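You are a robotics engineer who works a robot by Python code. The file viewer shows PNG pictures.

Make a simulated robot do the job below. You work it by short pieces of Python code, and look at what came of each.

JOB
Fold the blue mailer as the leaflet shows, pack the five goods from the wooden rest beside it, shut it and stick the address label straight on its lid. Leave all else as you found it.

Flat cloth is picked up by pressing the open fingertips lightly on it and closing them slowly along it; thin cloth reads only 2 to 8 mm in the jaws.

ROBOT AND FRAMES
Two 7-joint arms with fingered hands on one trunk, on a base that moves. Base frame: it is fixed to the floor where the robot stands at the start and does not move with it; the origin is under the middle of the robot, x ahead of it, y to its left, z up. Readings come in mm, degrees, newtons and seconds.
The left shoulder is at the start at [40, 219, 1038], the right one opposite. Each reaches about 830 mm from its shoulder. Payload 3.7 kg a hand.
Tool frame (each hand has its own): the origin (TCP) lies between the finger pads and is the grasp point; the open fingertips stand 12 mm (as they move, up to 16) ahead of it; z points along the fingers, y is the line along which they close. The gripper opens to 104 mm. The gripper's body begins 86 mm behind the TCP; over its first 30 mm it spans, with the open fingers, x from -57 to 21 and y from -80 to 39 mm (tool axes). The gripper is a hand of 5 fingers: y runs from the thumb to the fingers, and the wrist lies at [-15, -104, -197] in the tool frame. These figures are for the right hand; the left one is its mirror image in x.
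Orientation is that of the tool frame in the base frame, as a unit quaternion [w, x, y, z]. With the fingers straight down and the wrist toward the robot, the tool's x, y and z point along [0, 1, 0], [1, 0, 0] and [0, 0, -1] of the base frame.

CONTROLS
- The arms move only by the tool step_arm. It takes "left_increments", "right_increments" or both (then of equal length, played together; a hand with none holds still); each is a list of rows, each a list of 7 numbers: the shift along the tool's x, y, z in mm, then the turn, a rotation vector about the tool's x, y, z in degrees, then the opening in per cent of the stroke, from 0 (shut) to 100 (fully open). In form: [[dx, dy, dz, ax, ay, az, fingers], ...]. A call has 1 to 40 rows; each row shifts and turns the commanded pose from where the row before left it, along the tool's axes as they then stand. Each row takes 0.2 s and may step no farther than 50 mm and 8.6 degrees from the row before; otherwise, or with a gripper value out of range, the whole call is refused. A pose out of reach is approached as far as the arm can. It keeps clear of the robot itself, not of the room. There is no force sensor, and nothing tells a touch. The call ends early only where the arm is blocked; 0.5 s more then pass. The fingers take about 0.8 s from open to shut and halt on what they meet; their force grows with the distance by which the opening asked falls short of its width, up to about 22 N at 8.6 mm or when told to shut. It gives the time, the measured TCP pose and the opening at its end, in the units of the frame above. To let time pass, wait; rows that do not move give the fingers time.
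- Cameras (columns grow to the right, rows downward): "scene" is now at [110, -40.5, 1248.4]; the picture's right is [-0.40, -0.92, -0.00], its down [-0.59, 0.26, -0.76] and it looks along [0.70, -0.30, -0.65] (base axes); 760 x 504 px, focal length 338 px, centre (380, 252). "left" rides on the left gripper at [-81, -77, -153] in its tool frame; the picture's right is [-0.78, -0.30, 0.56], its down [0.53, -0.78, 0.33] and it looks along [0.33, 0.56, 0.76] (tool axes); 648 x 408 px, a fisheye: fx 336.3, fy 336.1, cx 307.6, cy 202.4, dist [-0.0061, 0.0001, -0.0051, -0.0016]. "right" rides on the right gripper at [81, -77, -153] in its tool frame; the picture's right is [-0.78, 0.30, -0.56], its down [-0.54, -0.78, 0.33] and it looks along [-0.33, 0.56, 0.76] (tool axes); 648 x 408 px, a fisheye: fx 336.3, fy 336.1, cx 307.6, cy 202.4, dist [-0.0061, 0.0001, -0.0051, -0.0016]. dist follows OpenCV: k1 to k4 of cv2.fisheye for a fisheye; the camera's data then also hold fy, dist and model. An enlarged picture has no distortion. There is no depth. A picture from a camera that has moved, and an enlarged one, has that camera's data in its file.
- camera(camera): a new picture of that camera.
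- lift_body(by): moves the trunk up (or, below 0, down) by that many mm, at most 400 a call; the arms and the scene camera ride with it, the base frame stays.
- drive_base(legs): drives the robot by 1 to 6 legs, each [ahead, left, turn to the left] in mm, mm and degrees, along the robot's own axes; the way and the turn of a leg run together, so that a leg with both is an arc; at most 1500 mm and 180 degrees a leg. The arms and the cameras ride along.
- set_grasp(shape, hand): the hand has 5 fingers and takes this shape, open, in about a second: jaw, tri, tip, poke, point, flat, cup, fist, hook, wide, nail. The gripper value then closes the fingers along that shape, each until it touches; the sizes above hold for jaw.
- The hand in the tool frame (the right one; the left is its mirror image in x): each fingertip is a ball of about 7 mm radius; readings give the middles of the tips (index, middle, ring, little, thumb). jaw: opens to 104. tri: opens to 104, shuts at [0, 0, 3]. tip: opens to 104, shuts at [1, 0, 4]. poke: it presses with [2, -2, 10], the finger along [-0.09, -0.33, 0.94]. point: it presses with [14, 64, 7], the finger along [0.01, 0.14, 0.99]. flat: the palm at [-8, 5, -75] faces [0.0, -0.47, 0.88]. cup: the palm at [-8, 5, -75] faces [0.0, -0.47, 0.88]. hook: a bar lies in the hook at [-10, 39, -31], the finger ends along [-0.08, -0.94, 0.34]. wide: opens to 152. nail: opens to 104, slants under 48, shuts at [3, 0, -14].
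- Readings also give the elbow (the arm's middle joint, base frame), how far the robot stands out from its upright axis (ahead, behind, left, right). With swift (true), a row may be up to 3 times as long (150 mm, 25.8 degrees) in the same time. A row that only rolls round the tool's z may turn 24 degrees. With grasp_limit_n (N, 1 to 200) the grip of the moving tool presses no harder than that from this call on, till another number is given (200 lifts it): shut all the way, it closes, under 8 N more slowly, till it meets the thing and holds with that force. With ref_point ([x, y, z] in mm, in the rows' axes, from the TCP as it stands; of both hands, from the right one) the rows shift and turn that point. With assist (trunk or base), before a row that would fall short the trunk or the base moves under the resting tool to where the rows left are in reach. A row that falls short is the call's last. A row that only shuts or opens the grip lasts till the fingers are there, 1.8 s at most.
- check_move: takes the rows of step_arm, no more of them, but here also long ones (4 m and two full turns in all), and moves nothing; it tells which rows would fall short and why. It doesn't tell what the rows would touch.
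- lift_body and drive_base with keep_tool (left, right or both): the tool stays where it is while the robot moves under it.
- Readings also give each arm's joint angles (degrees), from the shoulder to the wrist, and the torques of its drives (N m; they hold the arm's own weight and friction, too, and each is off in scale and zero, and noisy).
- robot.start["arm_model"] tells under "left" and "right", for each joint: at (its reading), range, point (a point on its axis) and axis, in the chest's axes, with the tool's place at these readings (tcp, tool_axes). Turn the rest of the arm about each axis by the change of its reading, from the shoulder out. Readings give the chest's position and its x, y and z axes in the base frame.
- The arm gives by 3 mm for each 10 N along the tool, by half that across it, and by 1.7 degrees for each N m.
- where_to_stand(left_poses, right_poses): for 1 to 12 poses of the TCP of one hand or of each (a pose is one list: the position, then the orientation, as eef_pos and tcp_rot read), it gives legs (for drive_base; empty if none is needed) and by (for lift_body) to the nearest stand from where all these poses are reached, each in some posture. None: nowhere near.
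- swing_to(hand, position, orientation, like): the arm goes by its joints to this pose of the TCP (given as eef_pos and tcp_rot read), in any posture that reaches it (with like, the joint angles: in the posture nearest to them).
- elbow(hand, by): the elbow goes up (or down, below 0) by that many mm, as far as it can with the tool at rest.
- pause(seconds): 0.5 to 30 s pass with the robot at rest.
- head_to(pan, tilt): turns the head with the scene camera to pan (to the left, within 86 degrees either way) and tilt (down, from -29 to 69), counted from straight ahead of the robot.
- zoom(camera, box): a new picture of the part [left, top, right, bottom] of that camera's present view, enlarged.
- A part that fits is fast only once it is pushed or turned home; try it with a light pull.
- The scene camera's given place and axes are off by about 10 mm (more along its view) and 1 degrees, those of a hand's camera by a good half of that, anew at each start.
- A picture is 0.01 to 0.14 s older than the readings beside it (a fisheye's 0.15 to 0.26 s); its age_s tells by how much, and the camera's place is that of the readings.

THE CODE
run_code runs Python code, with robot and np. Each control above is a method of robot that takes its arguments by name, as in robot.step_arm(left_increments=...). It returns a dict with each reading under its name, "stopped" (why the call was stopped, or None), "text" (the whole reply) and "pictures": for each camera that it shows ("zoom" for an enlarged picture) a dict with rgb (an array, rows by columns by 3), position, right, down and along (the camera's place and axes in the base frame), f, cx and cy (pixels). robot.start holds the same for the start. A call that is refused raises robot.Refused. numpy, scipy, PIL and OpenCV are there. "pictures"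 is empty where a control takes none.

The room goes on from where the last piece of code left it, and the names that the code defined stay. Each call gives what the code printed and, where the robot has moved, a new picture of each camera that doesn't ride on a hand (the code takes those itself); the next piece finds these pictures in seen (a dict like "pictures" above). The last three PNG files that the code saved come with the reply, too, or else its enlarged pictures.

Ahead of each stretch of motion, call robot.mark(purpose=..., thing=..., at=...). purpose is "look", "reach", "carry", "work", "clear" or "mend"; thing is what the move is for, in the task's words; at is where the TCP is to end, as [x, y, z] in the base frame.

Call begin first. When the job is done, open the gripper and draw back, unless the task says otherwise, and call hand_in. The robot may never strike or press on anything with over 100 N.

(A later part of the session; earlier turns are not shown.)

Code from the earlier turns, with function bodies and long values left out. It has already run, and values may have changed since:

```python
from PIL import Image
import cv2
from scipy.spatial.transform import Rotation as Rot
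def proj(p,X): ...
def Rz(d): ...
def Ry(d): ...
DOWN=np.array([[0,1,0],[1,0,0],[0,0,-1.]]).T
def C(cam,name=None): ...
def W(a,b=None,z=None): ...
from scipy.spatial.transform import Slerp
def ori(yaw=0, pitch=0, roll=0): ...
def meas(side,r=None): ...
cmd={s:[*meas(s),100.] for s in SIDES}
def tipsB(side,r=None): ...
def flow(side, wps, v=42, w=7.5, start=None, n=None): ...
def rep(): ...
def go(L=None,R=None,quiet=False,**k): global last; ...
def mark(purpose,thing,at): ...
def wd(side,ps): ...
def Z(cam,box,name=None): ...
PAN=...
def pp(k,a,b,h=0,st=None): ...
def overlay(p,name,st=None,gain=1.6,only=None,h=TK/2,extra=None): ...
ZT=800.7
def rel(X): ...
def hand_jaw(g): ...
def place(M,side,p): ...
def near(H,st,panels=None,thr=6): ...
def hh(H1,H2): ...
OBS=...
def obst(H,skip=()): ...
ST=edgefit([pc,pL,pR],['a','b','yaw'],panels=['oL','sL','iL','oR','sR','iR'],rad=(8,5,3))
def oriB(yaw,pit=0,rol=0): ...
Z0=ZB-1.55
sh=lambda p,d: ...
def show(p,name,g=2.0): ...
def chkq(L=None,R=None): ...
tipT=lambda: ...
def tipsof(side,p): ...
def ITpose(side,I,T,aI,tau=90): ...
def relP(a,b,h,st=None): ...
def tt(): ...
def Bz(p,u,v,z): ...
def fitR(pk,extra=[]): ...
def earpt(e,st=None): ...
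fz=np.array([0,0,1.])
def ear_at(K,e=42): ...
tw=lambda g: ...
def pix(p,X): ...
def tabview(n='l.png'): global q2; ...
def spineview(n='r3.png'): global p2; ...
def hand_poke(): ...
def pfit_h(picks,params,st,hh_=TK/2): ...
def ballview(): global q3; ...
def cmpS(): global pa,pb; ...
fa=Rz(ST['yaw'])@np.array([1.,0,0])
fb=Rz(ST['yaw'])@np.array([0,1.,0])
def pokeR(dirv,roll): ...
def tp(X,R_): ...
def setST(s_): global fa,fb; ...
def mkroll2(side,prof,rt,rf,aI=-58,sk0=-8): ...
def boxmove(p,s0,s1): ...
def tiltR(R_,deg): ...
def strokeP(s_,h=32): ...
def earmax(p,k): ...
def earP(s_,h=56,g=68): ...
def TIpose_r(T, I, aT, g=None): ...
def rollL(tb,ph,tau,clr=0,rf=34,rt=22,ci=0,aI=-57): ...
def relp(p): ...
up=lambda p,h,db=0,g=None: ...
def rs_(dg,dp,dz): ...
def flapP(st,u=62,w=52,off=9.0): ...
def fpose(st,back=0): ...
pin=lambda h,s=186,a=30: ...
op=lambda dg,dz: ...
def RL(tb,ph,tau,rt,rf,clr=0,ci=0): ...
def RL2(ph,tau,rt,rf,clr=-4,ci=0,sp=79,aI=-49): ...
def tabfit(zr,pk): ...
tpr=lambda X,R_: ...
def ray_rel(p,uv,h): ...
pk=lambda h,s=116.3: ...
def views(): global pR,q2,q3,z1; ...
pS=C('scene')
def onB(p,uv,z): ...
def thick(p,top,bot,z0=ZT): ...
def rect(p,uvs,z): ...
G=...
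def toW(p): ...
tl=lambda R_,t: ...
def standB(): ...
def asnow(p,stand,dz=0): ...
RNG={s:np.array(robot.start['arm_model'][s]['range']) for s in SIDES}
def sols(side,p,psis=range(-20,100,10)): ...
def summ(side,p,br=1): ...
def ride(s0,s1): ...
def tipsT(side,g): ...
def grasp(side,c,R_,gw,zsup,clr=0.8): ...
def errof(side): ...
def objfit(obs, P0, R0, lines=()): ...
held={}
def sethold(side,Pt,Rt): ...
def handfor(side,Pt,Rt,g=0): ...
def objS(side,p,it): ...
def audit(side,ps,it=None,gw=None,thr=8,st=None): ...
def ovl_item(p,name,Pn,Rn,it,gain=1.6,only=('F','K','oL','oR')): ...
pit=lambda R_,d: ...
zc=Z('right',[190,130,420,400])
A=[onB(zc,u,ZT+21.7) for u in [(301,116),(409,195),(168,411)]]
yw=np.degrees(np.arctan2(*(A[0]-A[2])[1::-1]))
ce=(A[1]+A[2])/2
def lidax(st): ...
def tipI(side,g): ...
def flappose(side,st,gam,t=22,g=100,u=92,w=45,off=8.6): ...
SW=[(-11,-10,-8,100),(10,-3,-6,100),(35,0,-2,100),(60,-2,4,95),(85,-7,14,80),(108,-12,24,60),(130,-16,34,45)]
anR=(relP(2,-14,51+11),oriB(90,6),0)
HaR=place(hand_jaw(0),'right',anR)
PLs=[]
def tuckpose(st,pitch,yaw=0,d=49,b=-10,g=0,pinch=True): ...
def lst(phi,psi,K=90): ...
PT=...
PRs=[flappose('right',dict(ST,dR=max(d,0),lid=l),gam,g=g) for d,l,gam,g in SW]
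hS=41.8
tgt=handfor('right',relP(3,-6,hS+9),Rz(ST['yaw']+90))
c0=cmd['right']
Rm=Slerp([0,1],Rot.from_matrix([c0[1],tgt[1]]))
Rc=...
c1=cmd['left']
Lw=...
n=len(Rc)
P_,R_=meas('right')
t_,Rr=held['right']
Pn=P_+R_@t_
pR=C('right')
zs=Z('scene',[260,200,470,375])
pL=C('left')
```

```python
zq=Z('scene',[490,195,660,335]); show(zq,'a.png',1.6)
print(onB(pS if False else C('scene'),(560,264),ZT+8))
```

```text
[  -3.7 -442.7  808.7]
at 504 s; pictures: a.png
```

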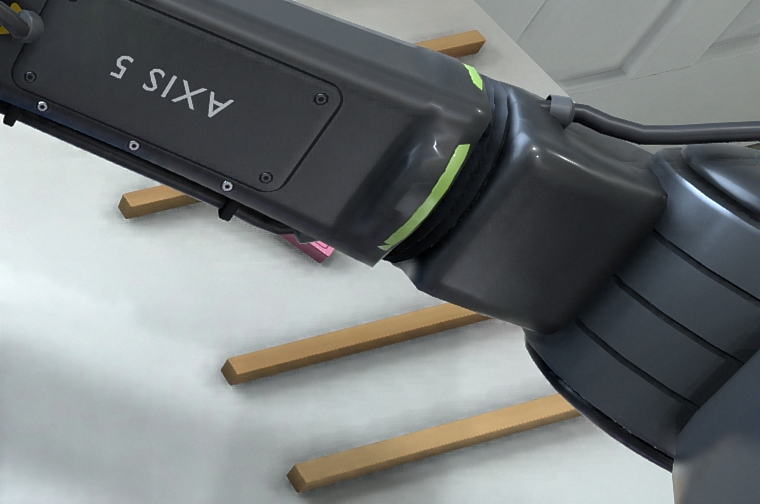

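```python
OBS.pop('red',None)
c0=cmd['right']; hv=(np.array([15,-425,905.]),ori(70),70)
Ra=flow('right',[(c0[0]+fz*46-fb*10,c0[1],20),(np.array([8,-220,912.]),ori(80),45),hv],v=47)
ck=chkq(None,Ra); print(ck,[near(place(hand_jaw(p[2]),'right',p),ST,thr=10)[:1] for p in Ra])
if 'every' in ck:
    mark('mend','erasers (dropped by the rest)',hv[0]); go(None,Ra)
    pR=C('right'); show(pR,'a.png',1.3); zq=Z('scene',[480,190,630,310]); show(zq,'b.png',1.5)
```

```text
check 11 : every row is in reach [[], [], [], [], [], [], [], [], [], [], []]
t 506.9 | ["right joints allow a turn about the tool's z of: [50.0, -300.0]"]
left P [ 32.8 162.4 912.3] err [-3.2 -2.6  0.3] rot [-0.3 -0.3 -0.4] gap 42.4 q [ 87.  80. -95. 136.  62. -60.  50.]
right P [  13.2 -422.6  909.2] err [-1.8  2.4  4.2] rot [0.4 0.2 0.4] gap 72.7 q [ 63.  56. -54.  74. -73.  86. 109.]
at 507 s; pictures: scene, a.png, b.png
```

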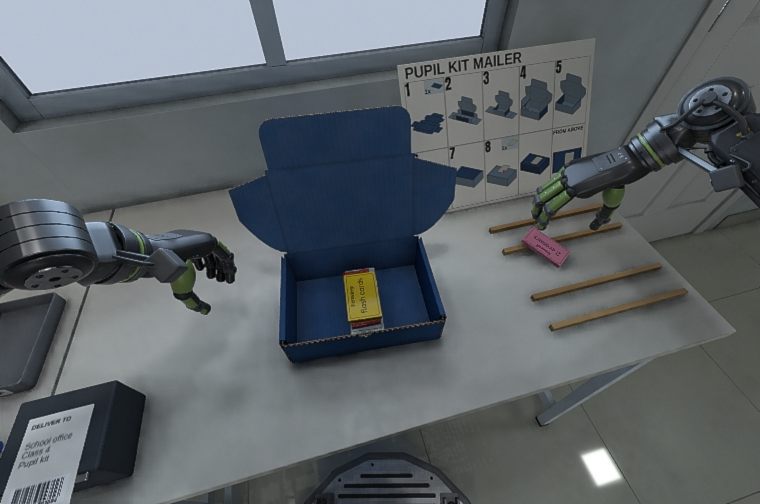

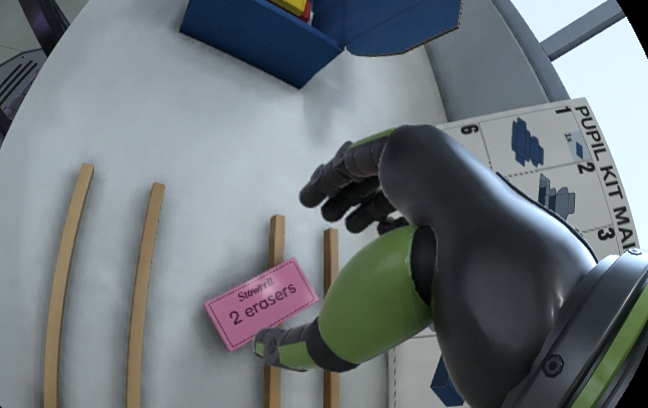

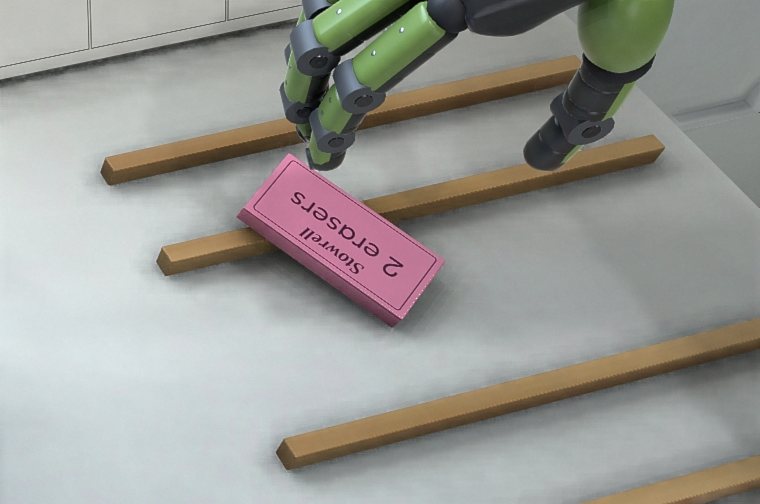

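```python
pS=C('scene'); show(pS,'s.png',1.3)
u=pix(pS,(42,-425,812)); print(u)
zq=Z('scene',[u[0]-60,u[1]-42,u[0]+60,u[1]+42]); show(zq,'zq.png',1.4)
pR=C('right'); u=pix(pR,(42,-425,812)); print(u)
zr=Z('right',[u[0]-90,u[1]-70,u[0]+90,u[1]+70]); show(zr,'zr.png',1.6)
```

```text
[539.1 247.1]
[264.9 292.6]
at 507 s; pictures: s.png, zq.png, zr.png
```

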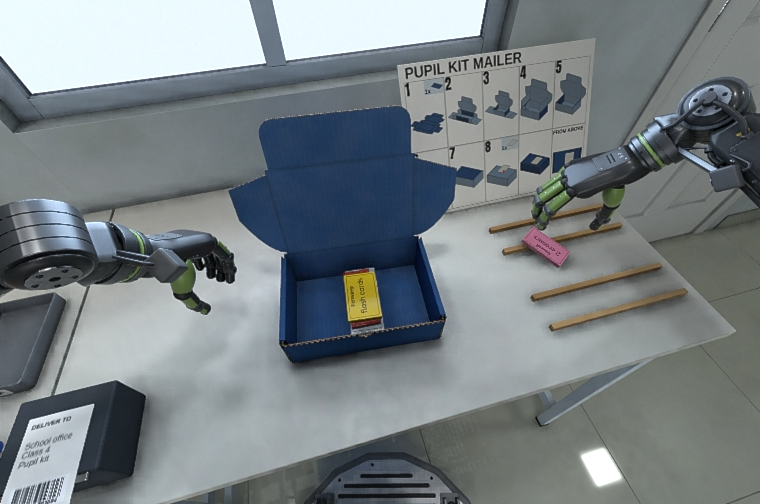

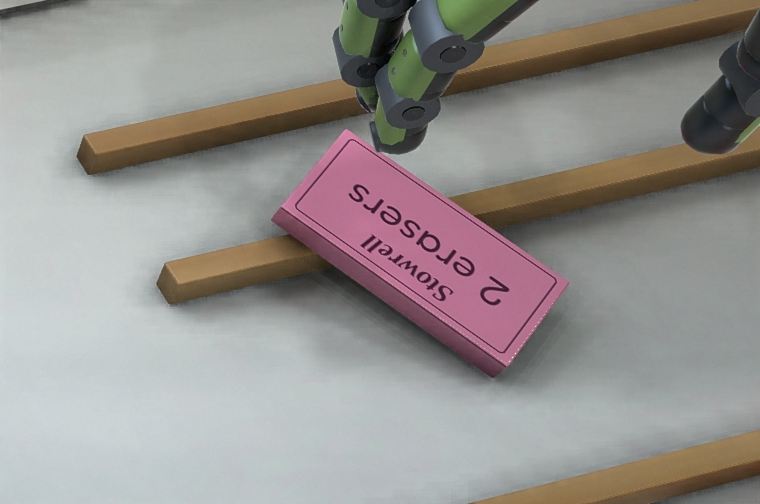

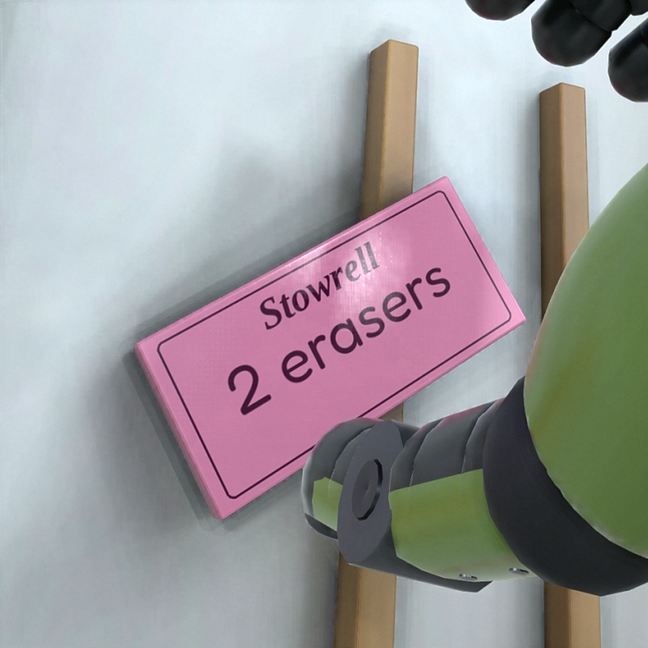

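```python
it=G['eraser']; l,w_=42.5,20.75
obs=[(zq,(l,-w_,0),346,130),(zq,(l,w_,0),282,207),(zq,(-l,-w_,0),568,284),(zq,(-l,w_,0),505,367),(zq,(l,w_,-9),271,221),(zq,(-l,w_,-9),494,378),
     (zr,(l,w_,0),446,177),(zr,(l,-w_,0),526,320),(zr,(-l,w_,0),141,344),(zr,(-l,-w_,0),228,515)]
R0=Rot.from_euler('ZYX',[28,-14,0],degrees=True).as_matrix()
Pe,Re=objfit(obs,np.array([42,-425,820.]),R0)
for x,y in [(1,1),(1,-1),(-1,-1),(-1,1)]: print((Pe+Re@np.array([x*l,y*w_,-9])).round(1))
Pe2,Re2=objfit(obs[6:],np.array([42,-425,820.]),R0)
# rail
for uv in [(389,41),(417,46),(382,200),(413,190),(360,648),(393,640)]: print(onB(zr,uv,813.4).round(1))
for uv in [(557,84),(585,87),(565,648),(600,640)]: print(onB(zr,uv,813.4).round(1))
print(OBS)
```

```text
fit [  37.9 -434.5  819.7] ypr [33.1 -9.4 -7.4] res [-0.7 -0.6 -0.9 -0.5 -0.1 -1.  -0.1 -0.8 -0.7 -0.7 -0.5 -0.7 -0.2 -0.  -0.2 -0.3 -0.8 -0.1 -1.3  0.9]
[  64.  -394.3  815.1]
[  85.7 -429.2  820.4]
[  15.5 -475.   806.6]
[  -6.3 -440.1  801.3]
fit [  39.4 -434.1  817.8] ypr [33.1 -9.3 -8. ] res [ 0.   0.2 -0.  -0.4  0.3 -0.2 -0.3  0.3]
[  49.  -355.   813.4]
[  58.  -354.4  813.4]
[  49.3 -400.   813.4]
[  58.5 -396.   813.4]
[  49.5 -501.1  813.4]
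[  57.8 -500.1  813.4]
[ 107.8 -355.5  813.4]
[ 118.8 -354.2  813.4]
[ 106.9 -504.5  813.4]
[ 118.1 -503.5  813.4]
{'disp': ([-192, 303, 800], [-48, 428, 873]), 'rails': ([-122, -640, 800], [122, -355, 816]), 'leaflet': ([185, -660, 800], [400, -210, 1110]), 'table': ([-202, -660, 770], [405, 450, 800.7])}
at 507 s; pictures: none, as the robot has not moved
```

```python
Pe=np.array([38.7,-434.3,818.7]); Re=Rot.from_euler('ZYX',[33.1,-9.4,-7.6],degrees=True).as_matrix()
def egr(x0,pt,ro,dz,gw):
    R=ori(123.1,pt,ro); c=Pe+Re@np.array([x0,0,-4.5]); P=c-R@np.array([0,0,3.5])+[0,0,dz]
    T=tipsT('right',gw)@R.T+P
    return (P,R,gw),T
gw=41.5/1.03
for pt in (-7.6,7.6):
  for ro in (0,-2,2):
    p,T=egr(-22,pt,ro,0,gw); print(pt,ro,((T-Pe)@Re).round(1).tolist(),T[:,2].round(1))
```

```text
-7.6 0 [[-28.6, 28.1, -4.0], [-11.8, 28.5, -6.7], [5.0, 29.8, -5.8], [-21.3, -28.7, -4.2]] [806.5 806.5 809.9 814.9]
-7.6 -2 [[-28.5, 28.1, -4.2], [-11.6, 28.4, -6.4], [5.2, 29.7, -4.9], [-21.5, -28.7, -4.1]] [806.3 806.9 810.9 814.9]
-7.6 2 [[-28.7, 28.1, -3.7], [-12.1, 28.5, -7.1], [4.8, 30.0, -6.8], [-21.2, -28.7, -4.2]] [806.7 806.1 809.  814.9]
7.6 0 [[-27.4, 27.3, 3.4], [-10.6, 27.6, 0.6], [6.3, 28.0, 1.6], [-22.6, -27.9, -11.6]] [813.9 813.9 817.6 807.3]
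7.6 -2 [[-27.5, 27.3, 3.2], [-10.7, 27.6, 1.0], [6.2, 27.9, 2.6], [-22.4, -27.9, -11.6]] [813.7 814.3 818.6 807.3]
7.6 2 [[-27.2, 27.2, 3.5], [-10.6, 27.7, 0.2], [6.3, 28.2, 0.6], [-22.7, -27.9, -11.6]] [814.2 813.6 816.7 807.3]
at 507 s; pictures: none, as the robot has not moved
```

```python
pG,T=egr(-21,-4.8,-2,0.9,gw); print(((T-Pe)@Re).round(1).tolist(),T.round(1).tolist())
go_=gw+10
To=tipsT('right',go_)@pG[1].T+pG[0]; print(To.round(1))
H=place(hand_jaw(go_),'right',(pG[0],pG[1],go_))
for k,v in H.items():
    X=v[:,:3]; d=np.sqrt(np.maximum(0,np.maximum(48-X[:,0],X[:,0]-60))**2+np.maximum(0,X[:,2]-813.4)**2)-v[:,3]
    print(k,'rail',d.min().round(1),'table',(X[:,2]-v[:,3]-ZT).min().round(1))
print(summ('right',pG,1),summ('right',pG,-1), wd('right',[pG]))
pre=(pG[0]-pG[1][:,2]*26,pG[1],go_)
ps=flow('right',[(pG[0]+[0,5,62],ori(108,-3,-1),go_+4),pre])
print(len(ps),chkq(None,ps+[(pG[0],pG[1],go_)]))
rep()
```

```text
[[-27.2, 28.0, -1.9], [-10.3, 28.3, -4.1], [6.5, 29.4, -2.6], [-20.5, -28.8, -4.6]] [[2.0, -425.4, 808.7], [16.2, -416.1, 809.3], [29.2, -406.1, 813.4], [37.8, -469.7, 814.6]]
[[  -0.8 -421.1  808.3]
 [  13.4 -411.8  808.9]
 [  26.4 -401.8  812.9]
 [  40.6 -474.   815. ]]
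palm rail 76.7 table 87.2
wrist rail 113.0 table 125.7
cam rail 153.4 table 154.0
index rail 41.3 table 0.6
middle rail 27.1 table 0.9
ring rail 14.1 table 5.1
little rail 11.2 table 21.2
thumb rail -0.3 table 6.9
psi 60..90 e.g. 90 [75, 37, -85, 40, -71, 100, 45] psi 60..90 e.g. 90 [75, 37, -85, 40, 109, -100, -135] [587.]
8 check 9 : every row is in reach
left P [ 32.8 162.4 912.3] err [-3.2 -2.6  0.3] rot [-0.3 -0.3 -0.4] gap 42.4 q [ 87.  80. -95. 136.  62. -60.  50.]
right P [  13.2 -422.6  909.2] err [-1.8  2.4  4.2] rot [0.4 0.2 0.4] gap 72.7 q [ 63.  56. -54.  74. -73.  86. 109.]
at 507 s; pictures: scene
```

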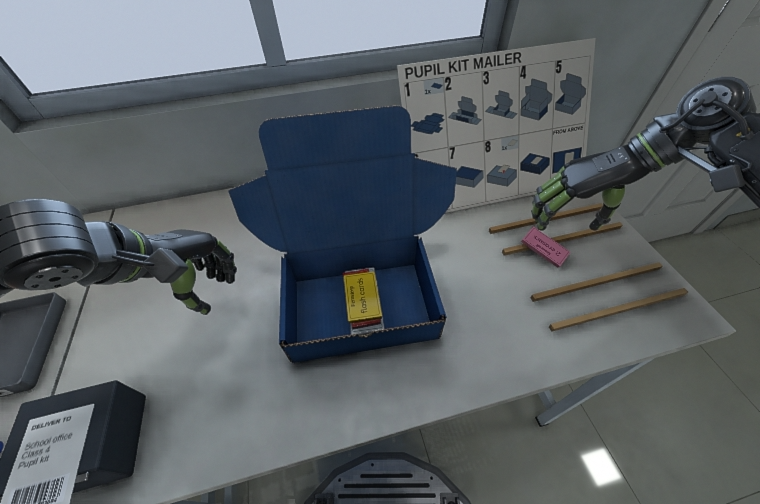

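```python
pG,T=egr(-23,-4.5,-2,1.0,gw); pG=(pG[0]+1.2*Re[:,1]*[1,1,0],pG[1],gw)
pre=(pG[0]+[0,0,24],pG[1],go_)
ps=flow('right',[(pG[0]+[0,5,58],ori(108,-3,-1),go_+4),pre])
mark('mend','erasers (pick up again from the rail)',pG[0])
go(None,ps)
pR=C('right'); u=pix(pR,Pe); print(u)
zr=Z('right',[u[0]-130,u[1]-100,u[0]+130,u[1]+100]); 
def ovlP(p,name,Pn,Rn,it,gain=1.5):
    im=np.clip(p['rgb'].astype(float)*gain,0,255).astype(np.uint8).copy()
    cs=[Pn+Rn@np.array([x*it['L']/2,y*it['Wd']/2,0]) for x,y in [(1,1),(1,-1),(-1,-1),(-1,1),(1,1)]]
    X=np.concatenate([np.linspace(u,v,8) for u,v in zip(cs,cs[1:])]); uv=proj(p,W(X)).astype(np.int32); cv2.polylines(im,[uv],False,(0,255,0),1); Image.fromarray(im).save(name)
ovlP(zr,'zr.png',Pe,Re,it)
```

```text
t 508.9 | ["right joints allow a turn about the tool's z of: [100.0, -240.0]"]
left P [ 33.3 162.6 912.1] err [-2.7 -2.4  0.1] rot [-0.3 -0.3 -0.4] gap 42.4 q [ 87.  80. -95. 136.  62. -60.  50.]
right P [  19.4 -444.7  843.8] err [-0.4  0.9  4.8] rot [ 0.3 -0.   0.3] gap 52.0 q [ 70.  38. -65.  45. -84. 108.  49.]
[300.1 284.3]
at 509 s; pictures: scene, zr.png
```

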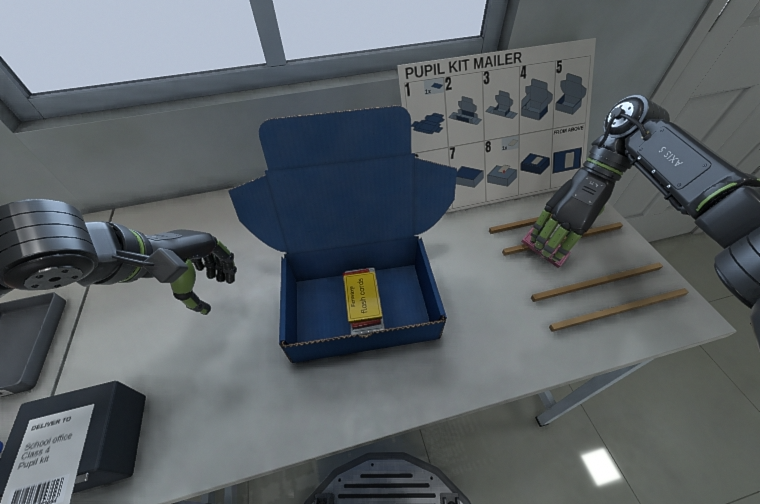

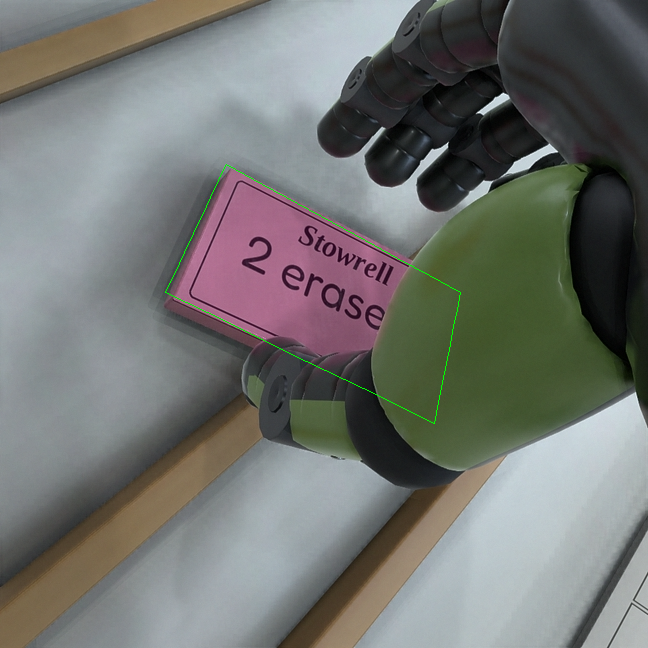

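```python
e=errof('right')
tg=pG[0]-e
go(None,[(tg+[0,0,9],pG[1],go_),(tg,pG[1],go_)])
print(pG[0], np.array(tipsB('right')).round(1) if not isinstance(tipsB('right'),dict) else tipsB('right'))
```

```text
t 509.7 | ["right joints allow a turn about the tool's z of: [100.0, -240.0]"]
left P [ 33.1 162.7 912.2] err [-2.9 -2.3  0.2] rot [-0.3 -0.3 -0.4] gap 42.4 q [ 87.  80. -95. 136.  62. -60.  50.]
right P [  20.1 -446.   814.6] err [-0.1  0.5  4.3] rot [0.3 0.1 0.1] gap 52.2 q [ 68.  36. -66.  41. -85. 105.  46.]
[  19.7 -445.6  815. ] [[  -2.9 -421.3  808.4]
 [  11.3 -412.3  808.5]
 [  24.3 -403.1  812.9]
 [  35.8 -391.9  825.5]
 [  39.3 -474.6  814.6]]
at 510 s; pictures: scene
```

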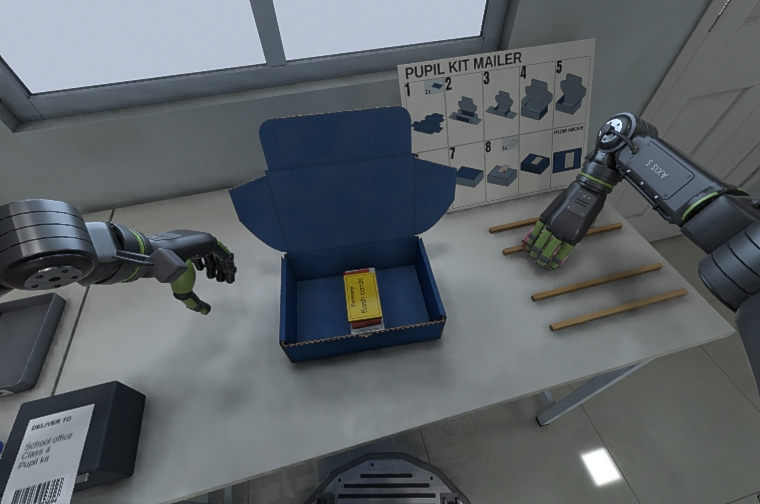

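```python
go(None,[(tg,pG[1],0)],grasp_limit_n=10)
T=np.array(tipsB('right')); print(((T-Pe)@Re).round(1))
pR=C('right'); u=pix(pR,Pe)
zr=Z('right',[u[0]-130,u[1]-100,u[0]+130,u[1]+100]); ovlP(zr,'zr.png',Pe,Re,it)
```

```text
t 511.1 | ["right joints allow a turn about the tool's z of: [100.0, -240.0]"]
left P [ 33.2 162.6 912.1] err [-2.8 -2.4  0.1] rot [-0.3 -0.3 -0.4] gap 42.4 q [ 87.  80. -95. 136.  62. -60.  50.]
right P [  20.  -446.5  814.2] err [-0.1  0.   3.9] rot [ 0.1 -0.1  0.1] gap 36.9 q [ 68.  36. -66.  41. -85. 105.  46.]
[[-29.7  26.3  -2.4]
 [-13.3  24.6  -5. ]
 [  4.6  25.3  -3. ]
 [ 21.4  23.4   7.1]
 [-23.4 -26.8  -5.4]]
at 511 s; pictures: scene, zr.png
```

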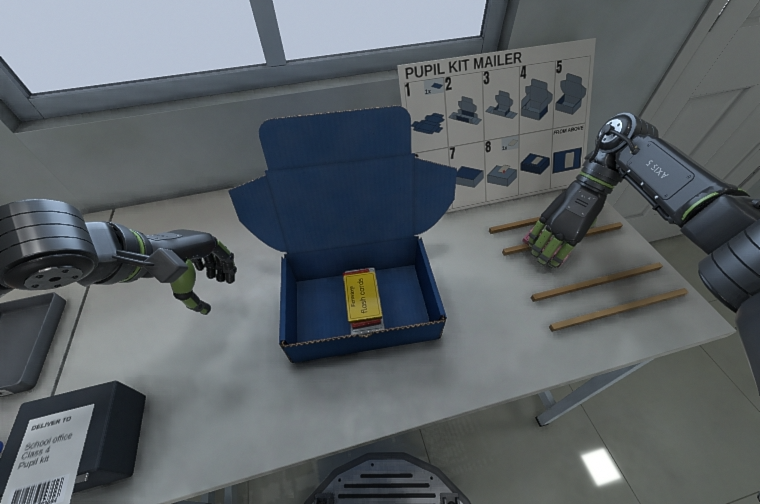

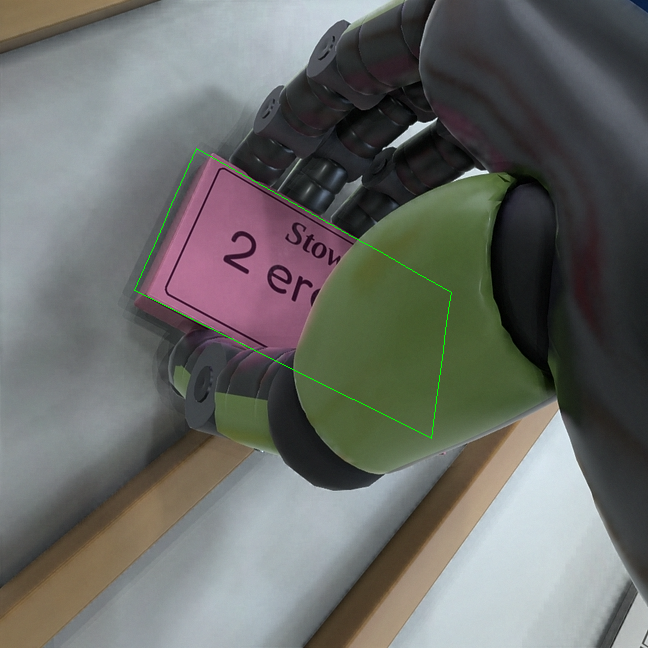

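```python
sethold('right',Pe+Re@[2.5,0,0],Re)
mark('carry','erasers',relP(3,-6,55))
P0=cmd['right'][0].copy()
go(None,[(P0+[0,0,6],pG[1],0),(P0+[0,1,18],pG[1],0),(P0+[-1,6,42],Rz(-4)@pG[1],0)])
P_,R_=meas('right'); Pn=P_+R_@held['right'][0]; Rn=R_@held['right'][1]
pR=C('right'); u=pix(pR,Pn)
zr=Z('right',[u[0]-130,u[1]-100,u[0]+130,u[1]+100]); ovlP(zr,'zr.png',Pn,Rn,it)
pS=C('scene'); u=pix(pS,Pn); zq=Z('scene',[u[0]-60,u[1]-42,u[0]+60,u[1]+42]); ovlP(zq,'zq.png',Pn,Rn,it)
```

```text
t 512.2 | ["right joints allow a turn about the tool's z of: [100.0, -250.0]"]
left P [ 33.  162.6 912.3] err [-3.  -2.4  0.3] rot [-0.3 -0.3 -0.4] gap 42.4 q [ 87.  80. -95. 136.  62. -60.  50.]
right P [  16.4 -440.   859.4] err [-2.7  0.6  7.1] rot [0.1 0.1 0.2] gap 36.1 q [ 70.  40. -64.  50. -82. 107.  56.]
at 512 s; pictures: scene, zr.png, zq.png
```

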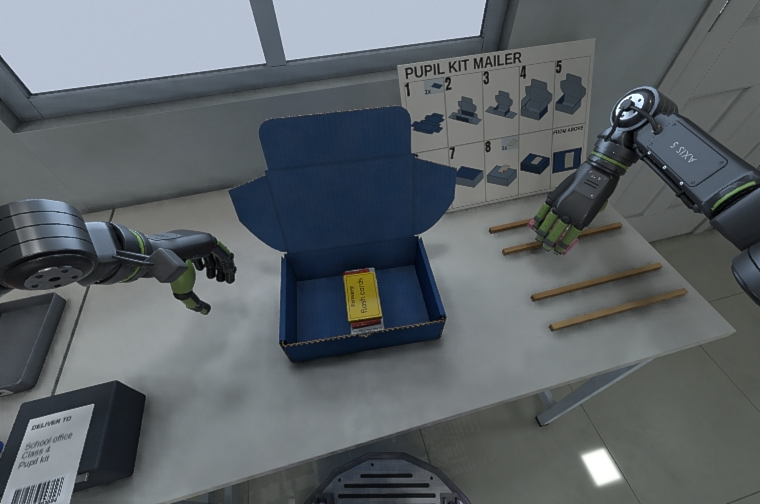

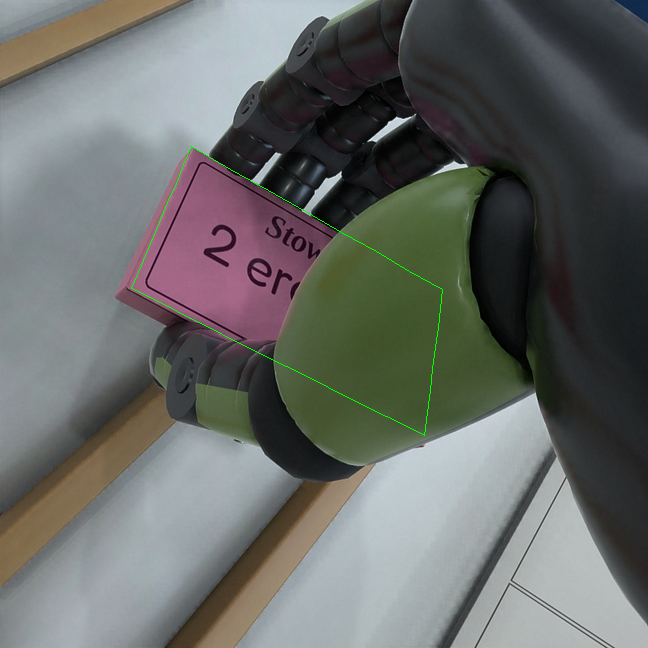

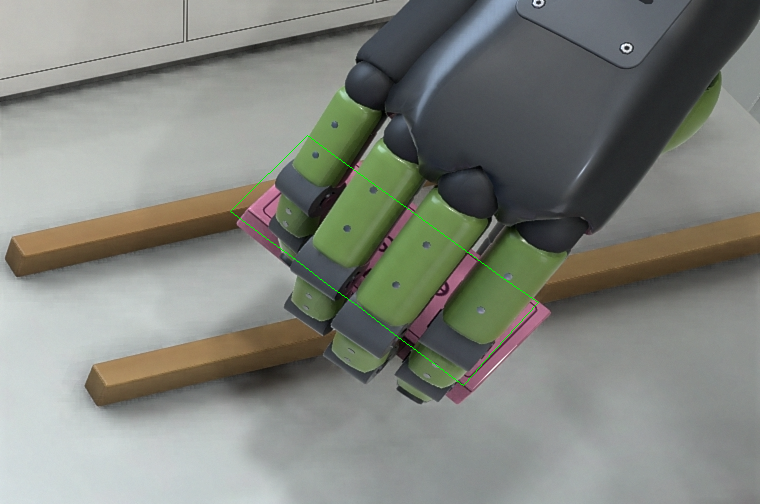

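```python
obs=[(zr,(-l,w_,0),193,150),(zr,(-l,-w_,0),132,290),(zr,(-l,-w_,-9),115,297),(zq,(l,w_,0),240,213),(zq,(-l,-w_,0),551,310),(zq,(-l,w_,0),467,394)]
ln=[(zr,(-l,w_,0),(l,w_,0),330,229),(zr,(-l,-w_,0),(l,-w_,0),245,341)]
Pf,Rf=objfit(obs,Pn,Rn,ln); print(Pn.round(1),Rot.from_matrix(Rn).as_euler('ZYX',degrees=True).round(1))
print(ST,hS)
Rt=Rz(ST['yaw'])
pl=handfor('right',relP(3,-6,hS+9),Rt)
print(pl[0],rel(pl[0]),Rot.from_matrix(pl[1]@DOWN.T).as_euler('ZYX',degrees=True))
w1=handfor('right',relP(0,-300,112),Rz(14)@Ry(-3)); w2=handfor('right',relP(0,-110,118),Rz(-2)); w3=handfor('right',relP(3,-18,100),Rt); w4=handfor('right',relP(3,-6,hS+9+22),Rt)
ps=flow('right',[w1,w2,w3,w4],v=36,w=6)
audit('right',ps+[pl],it,gw=36,thr=15); print(chkq(None,ps+[pl]))
```

```text
fit [  37.3 -428.9  865.4] ypr [ 28.5 -10.2 -10.9] res [-1.3 -0.6 -0.6 -1.2  0.2  0.1 -0.7 -0.7 -1.1 -1.4 -0.4 -1.2  0.1 -0.6]
[  38.  -427.9  864.2] [29.1 -9.2 -7.5]
{'base': 0.0, 'F': np.float64(85.56559112486165), 'K': np.float64(84.61945691366739), 'lid': -8.016249079704513, 'tuck': 0, 'eFL': 90, 'eKL': 90, 'oL': np.float64(89.25858643808702), 'sL': 87, 'iL': 93, 'dL': -11, 'eFR': 90, 'eKR': 90, 'oR': np.float64(89.5062004403523), 'sR': 85, 'iR': 95, 'dR': 0.0, 'a': np.float64(6.658308854260036), 'b': np.float64(-49.817353546913616), 'yaw': np.float64(-5.640179725269044), 'dz': 0.0, 'pit': 0.0, 'rol': 0.0} 41.8
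[-16.1 -53.5 852.3] [-22.2  -5.9 852.3] [85.1 -3.2  7.2]
[  -7. -420.  875.] [] (46, 'rails', 'middle') [545.]
[ -30. -396.  895.] [] (67, 'rails', 'middle') [518.]
[ -44. -371.  908.] [] (81, 'rails', 'thumb') [497.]
[ -47. -343.  913.] [] (85, 'rails', 'thumb') [483.]
[ -46. -312.  915.] [] (89, 'rails', 'thumb') [467.]
[ -43. -278.  917.] [] (101, 'rails', 'thumb') [453.]
[ -39. -242.  918.] [] (123, 'rails', 'thumb') [441.]
[ -35. -206.  919.] [] (128, 'leaflet', 'wrist') [431.]
[ -31. -170.  919.] [] (128, 'leaflet', 'wrist') [423.]
[ -27. -135.  918.] [] (126, 'leaflet', 'wrist') [420.]
[-21. -97. 913.] [] (124, 'leaflet', 'wrist') [420.]
[-18. -68. 903.] [] (124, 'leaflet', 'wrist') [423.]
[-16. -54. 874.] [] (126, 'leaflet', 'wrist') [431.]
[-16. -54. 852.] [] (126, 'leaflet', 'wrist') [436.]
check 14 : every row is in reach
at 512 s; pictures: scene
```

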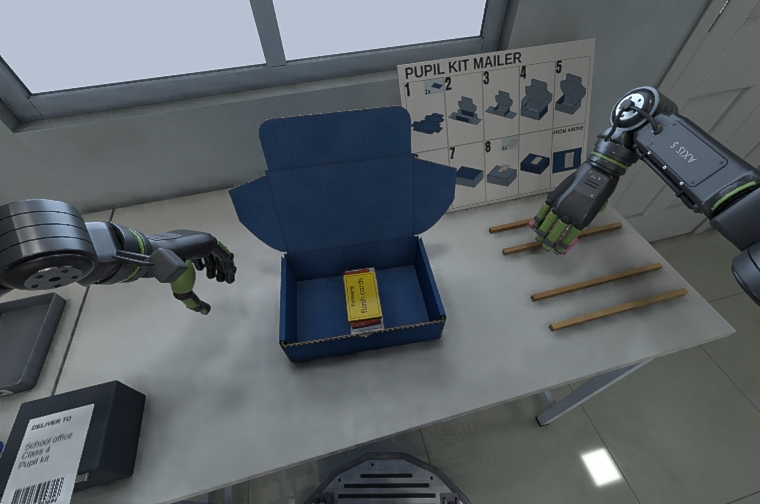

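```python
Rm=Rot.from_euler('ZYX',[28.8,-9.7,-8.8],degrees=True).as_matrix(); sethold('right',(Pf+Pn)/2,Rm)
pl=handfor('right',relP(3,-6,hS+9),Rt)
w1=handfor('right',relP(0,-300,112),Rz(14)@Ry(-3)); w2=handfor('right',relP(0,-110,116),Rz(-2)); w3=handfor('right',relP(3,-20,98),Rt); w4=handfor('right',relP(3,-6,hS+9+16),Rt)
ps=flow('right',[w1,w2,w3,w4],v=36,w=6)
go(None,ps)
P_,R_=meas('right'); Pn=P_+R_@held['right'][0]; Rn=R_@held['right'][1]; print(rel(Pn))
pR=C('right'); u=pix(pR,Pn)
zr=Z('right',[u[0]-130,u[1]-100,u[0]+130,u[1]+100]); ovlP(zr,'zr.png',Pn,Rn,it)
pS=C('scene'); u=pix(pS,Pn); zq=Z('scene',[u[0]-75,u[1]-50,u[0]+75,u[1]+50]); ovlP(zq,'zq.png',Pn,Rn,it)
```

```text
t 515.8 | ["right joints allow a turn about the tool's z of: [20.0, -320.0]"]
left P [ 34.3 162.7 911.9] err [-1.7 -2.3 -0.1] rot [-0.4 -0.2 -0.4] gap 42.4 q [ 87.  80. -95. 136.  62. -60.  50.]
right P [-16.3 -50.  873.7] err [-0.7  3.3  5.9] rot [ 0.4 -0.4  0.2] gap 36.3 q [ 64.  26. -73.  98. -83.  66. 144.]
[  2.   -2.7 875.1]
at 516 s; pictures: scene, zr.png, zq.png
```

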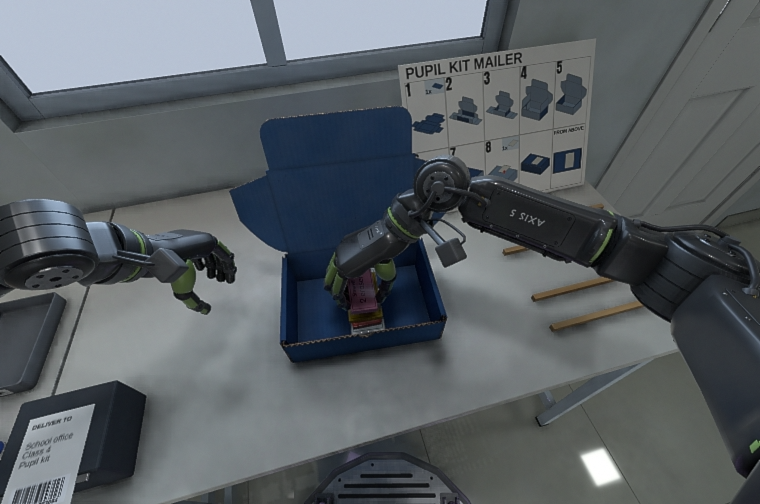

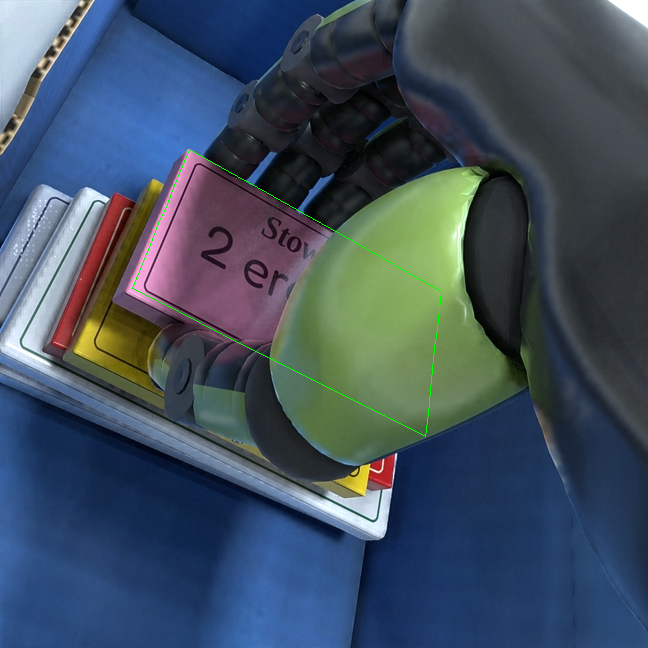

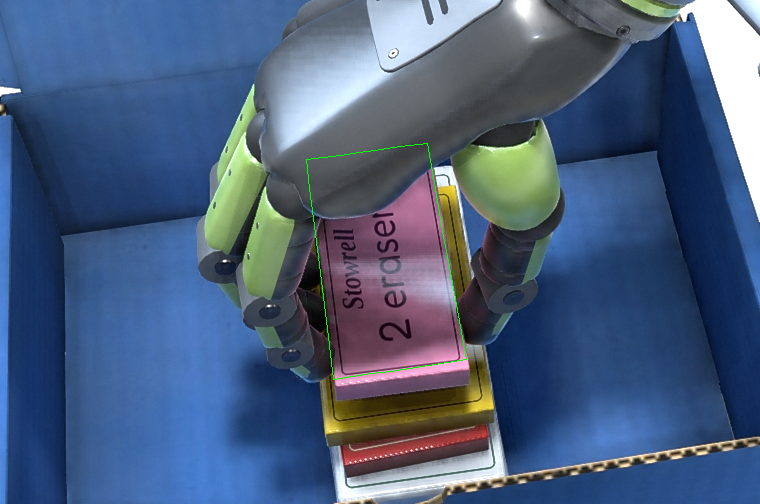

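```python
T=np.array(tipsB('right')); print(np.array([rel(x) for x in T]).round(1)-[0,0,Z0+hS])
e=errof('right')
drop=T[:,2].min()-7-(Z0+hS)-0.3; print(drop,Pn[2]-9-Z0-hS)
P_=meas('right')[0]
tgt=np.r_[pl[0][:2],P_[2]-drop]-e
go(None,[(tgt+[0,0,6],pl[1],0),(tgt,pl[1],0)])
T=np.array(tipsB('right')); print(np.array([rel(x) for x in T]).round(1)-[0,0,Z0+hS])
P_,R_=meas('right'); Pn=P_+R_@held['right'][0]; Rn=R_@held['right'][1]; print(rel(Pn)-[0,0,Z0+hS])
zq=Z('scene',[u[0]-60,u[1]-30,u[0]+60,u[1]+50]); show(zq,'zq.png',1.3)
```

```text
[[-30.3  23.2  28.4]
 [-13.6  22.3  26.2]
 [  3.1  24.3  28.2]
 [ 20.6  19.4  38. ]
 [-22.6 -28.8  23.8]]
16.458680741528223 22.035746983326092
t 516.5 | ["right joints allow a turn about the tool's z of: [20.0, -320.0]"]
left P [ 34.1 162.6 912. ] err [-1.9 -2.4  0. ] rot [-0.4 -0.2 -0.4] gap 42.4 q [ 87.  80. -95. 136.  62. -60.  50.]
right P [-16.1 -52.9 858.3] err [-1.1  3.7  6.9] rot [ 0.4 -0.4  0.2] gap 36.6 q [ 62.  26. -73.  97. -84.  66. 142.]
[[-29.8  20.3  13. ]
 [-13.1  19.4  10.8]
 [  5.4  19.4  13.4]
 [ 21.1  16.5  22.6]
 [-23.3 -32.2   8.8]]
[ 2.5 -5.6 15.6]
at 517 s; pictures: scene, zq.png
```

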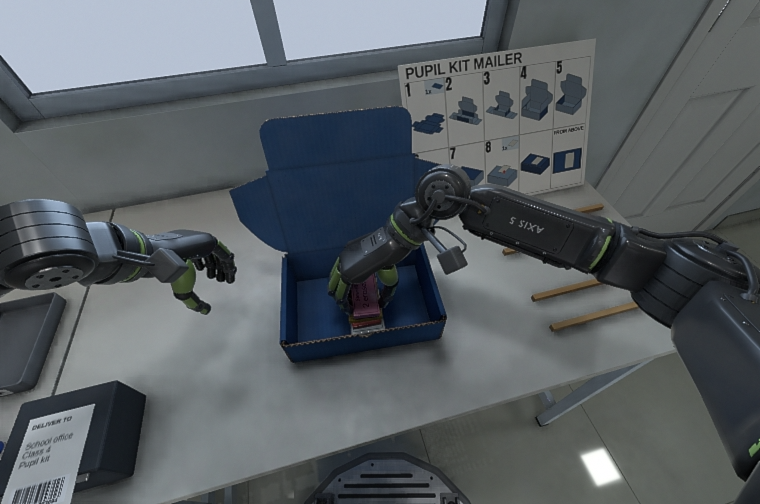

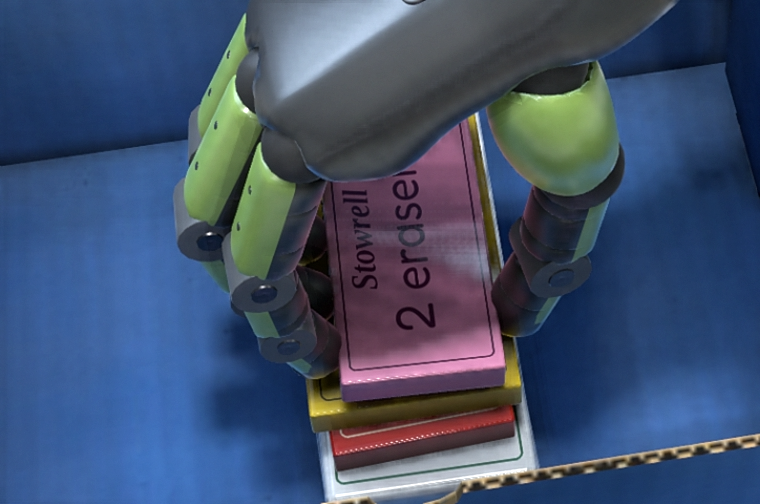

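```python
Rr_=Rot.from_rotvec(np.radians(-2)*fa).as_matrix()@pl[1] if not callable(fa) else Rot.from_rotvec(np.radians(-2)*(Rz(ST['yaw'])@[1,0,0])).as_matrix()@pl[1]
print((tipsT('right',36)@Rr_.T)[:,2]-(tipsT('right',36)@pl[1].T)[:,2])
t2=tgt+[0,0,-2.6]
go(None,[(t2,Rr_,0)],quiet=True)
mark('clear','erasers',t2+[0,0,70])
go(None,[(t2,Rr_,48)],quiet=True)
go(None,[(t2+[0,0,14],Rr_,50),(t2+[-2,0,45],Rr_,50),(t2+[-12,-10,80],Rr_,45)])
pS=C('scene'); zq=Z('scene',[u[0]-60,u[1]-30,u[0]+60,u[1]+50]); show(zq,'zq.png',1.3)
pR=C('right'); show(pR,'r.png',1.5)
```

```text
[-0.9 -0.9 -1.   0.9]
t 519.7 | ["right joints allow a turn about the tool's z of: [10.0, -330.0]"]
left P [ 34.6 162.8 911.8] err [-1.4 -2.2 -0.2] rot [-0.4 -0.2 -0.4] gap 42.4 q [ 87.  80. -95. 136.  62. -60.  50.]
right P [-28.8 -65.7 934.2] err [-1.9  0.9  5.4] rot [ 0.3 -0.2  0.3] gap 46.9 q [ 70.  28. -70. 104. -80.  72. 151.]
at 520 s; pictures: scene, zq.png, r.png
```

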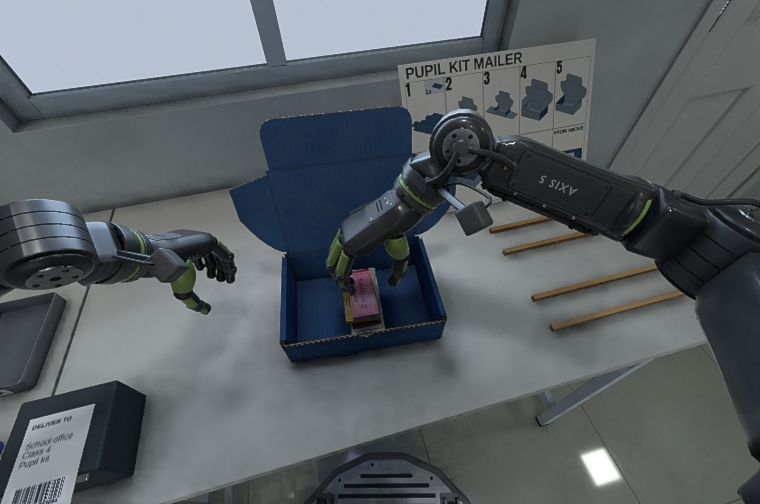

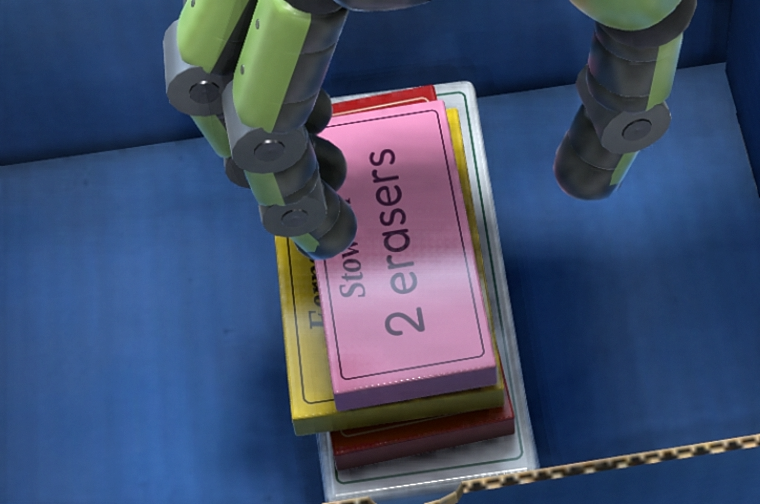

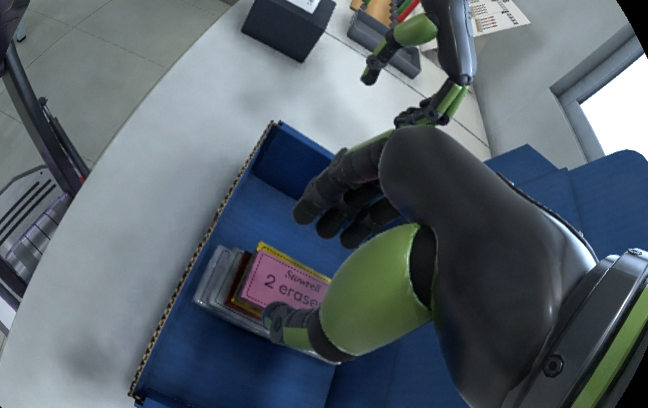

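```python
hS=50.8
print(PAN['dL']); print(PAN['tuck']); print(PAN['lid']); print(RNG)
pS=C('scene')
z1=Z('scene',[215,95,470,265]); overlay(z1,'z1.png',ST,gain=1.5,only=['lid','tuck','dL','dR','K'])
z2=Z('scene',[380,25,640,225]); show(z2,'z2.png',1.3)
print(onB(pS,(452,212),ZT),onB(pS,(585,187),ZT))
```

```text
('lid', (0.0, 111.82600000000001), (0, 1), [(157.83249999999998, 111.82600000000001), (160.36999999999998, 124.476), (170.51999999999998, 140.668), (190.82, 158.88400000000001), (224.978, 180.136), (280.459, 180.136), (303.36400000000003, 111.82600000000001)])
('lid', (310.5, 0), (1, 0), [(310.49, 106.766), (361.39, 106.766), (375.642, 100.694), (381.75, 87.032), (381.75, -87.032), (375.642, -100.694), (361.39, -106.766), (310.49, -106.766)])
('K', (156.30999999999997, 0.0), (1, 0), [(156.30999999999997, 111.82600000000001), (310.49, 111.82600000000001), (310.49, -111.82600000000001), (156.30999999999997, -111.82600000000001)])
{'left': array([[ -66.,  170.],
       [ -23.,  147.],
       [-147.,  147.],
       [   2.,  144.],
       [-164.,  164.],
       [-115.,  115.],
       [-172.,  172.]]), 'right': array([[ -66.,  170.],
       [ -23.,  147.],
       [-147.,  147.],
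       [   2.,  144.],
       [-164.,  164.],
       [-115.,  115.],
       [-172.,  172.]])}
[ 193.3 -300.9  800.7] [ 185.1 -636.   800.7]
at 520 s; pictures: z1.png, z2.png
```

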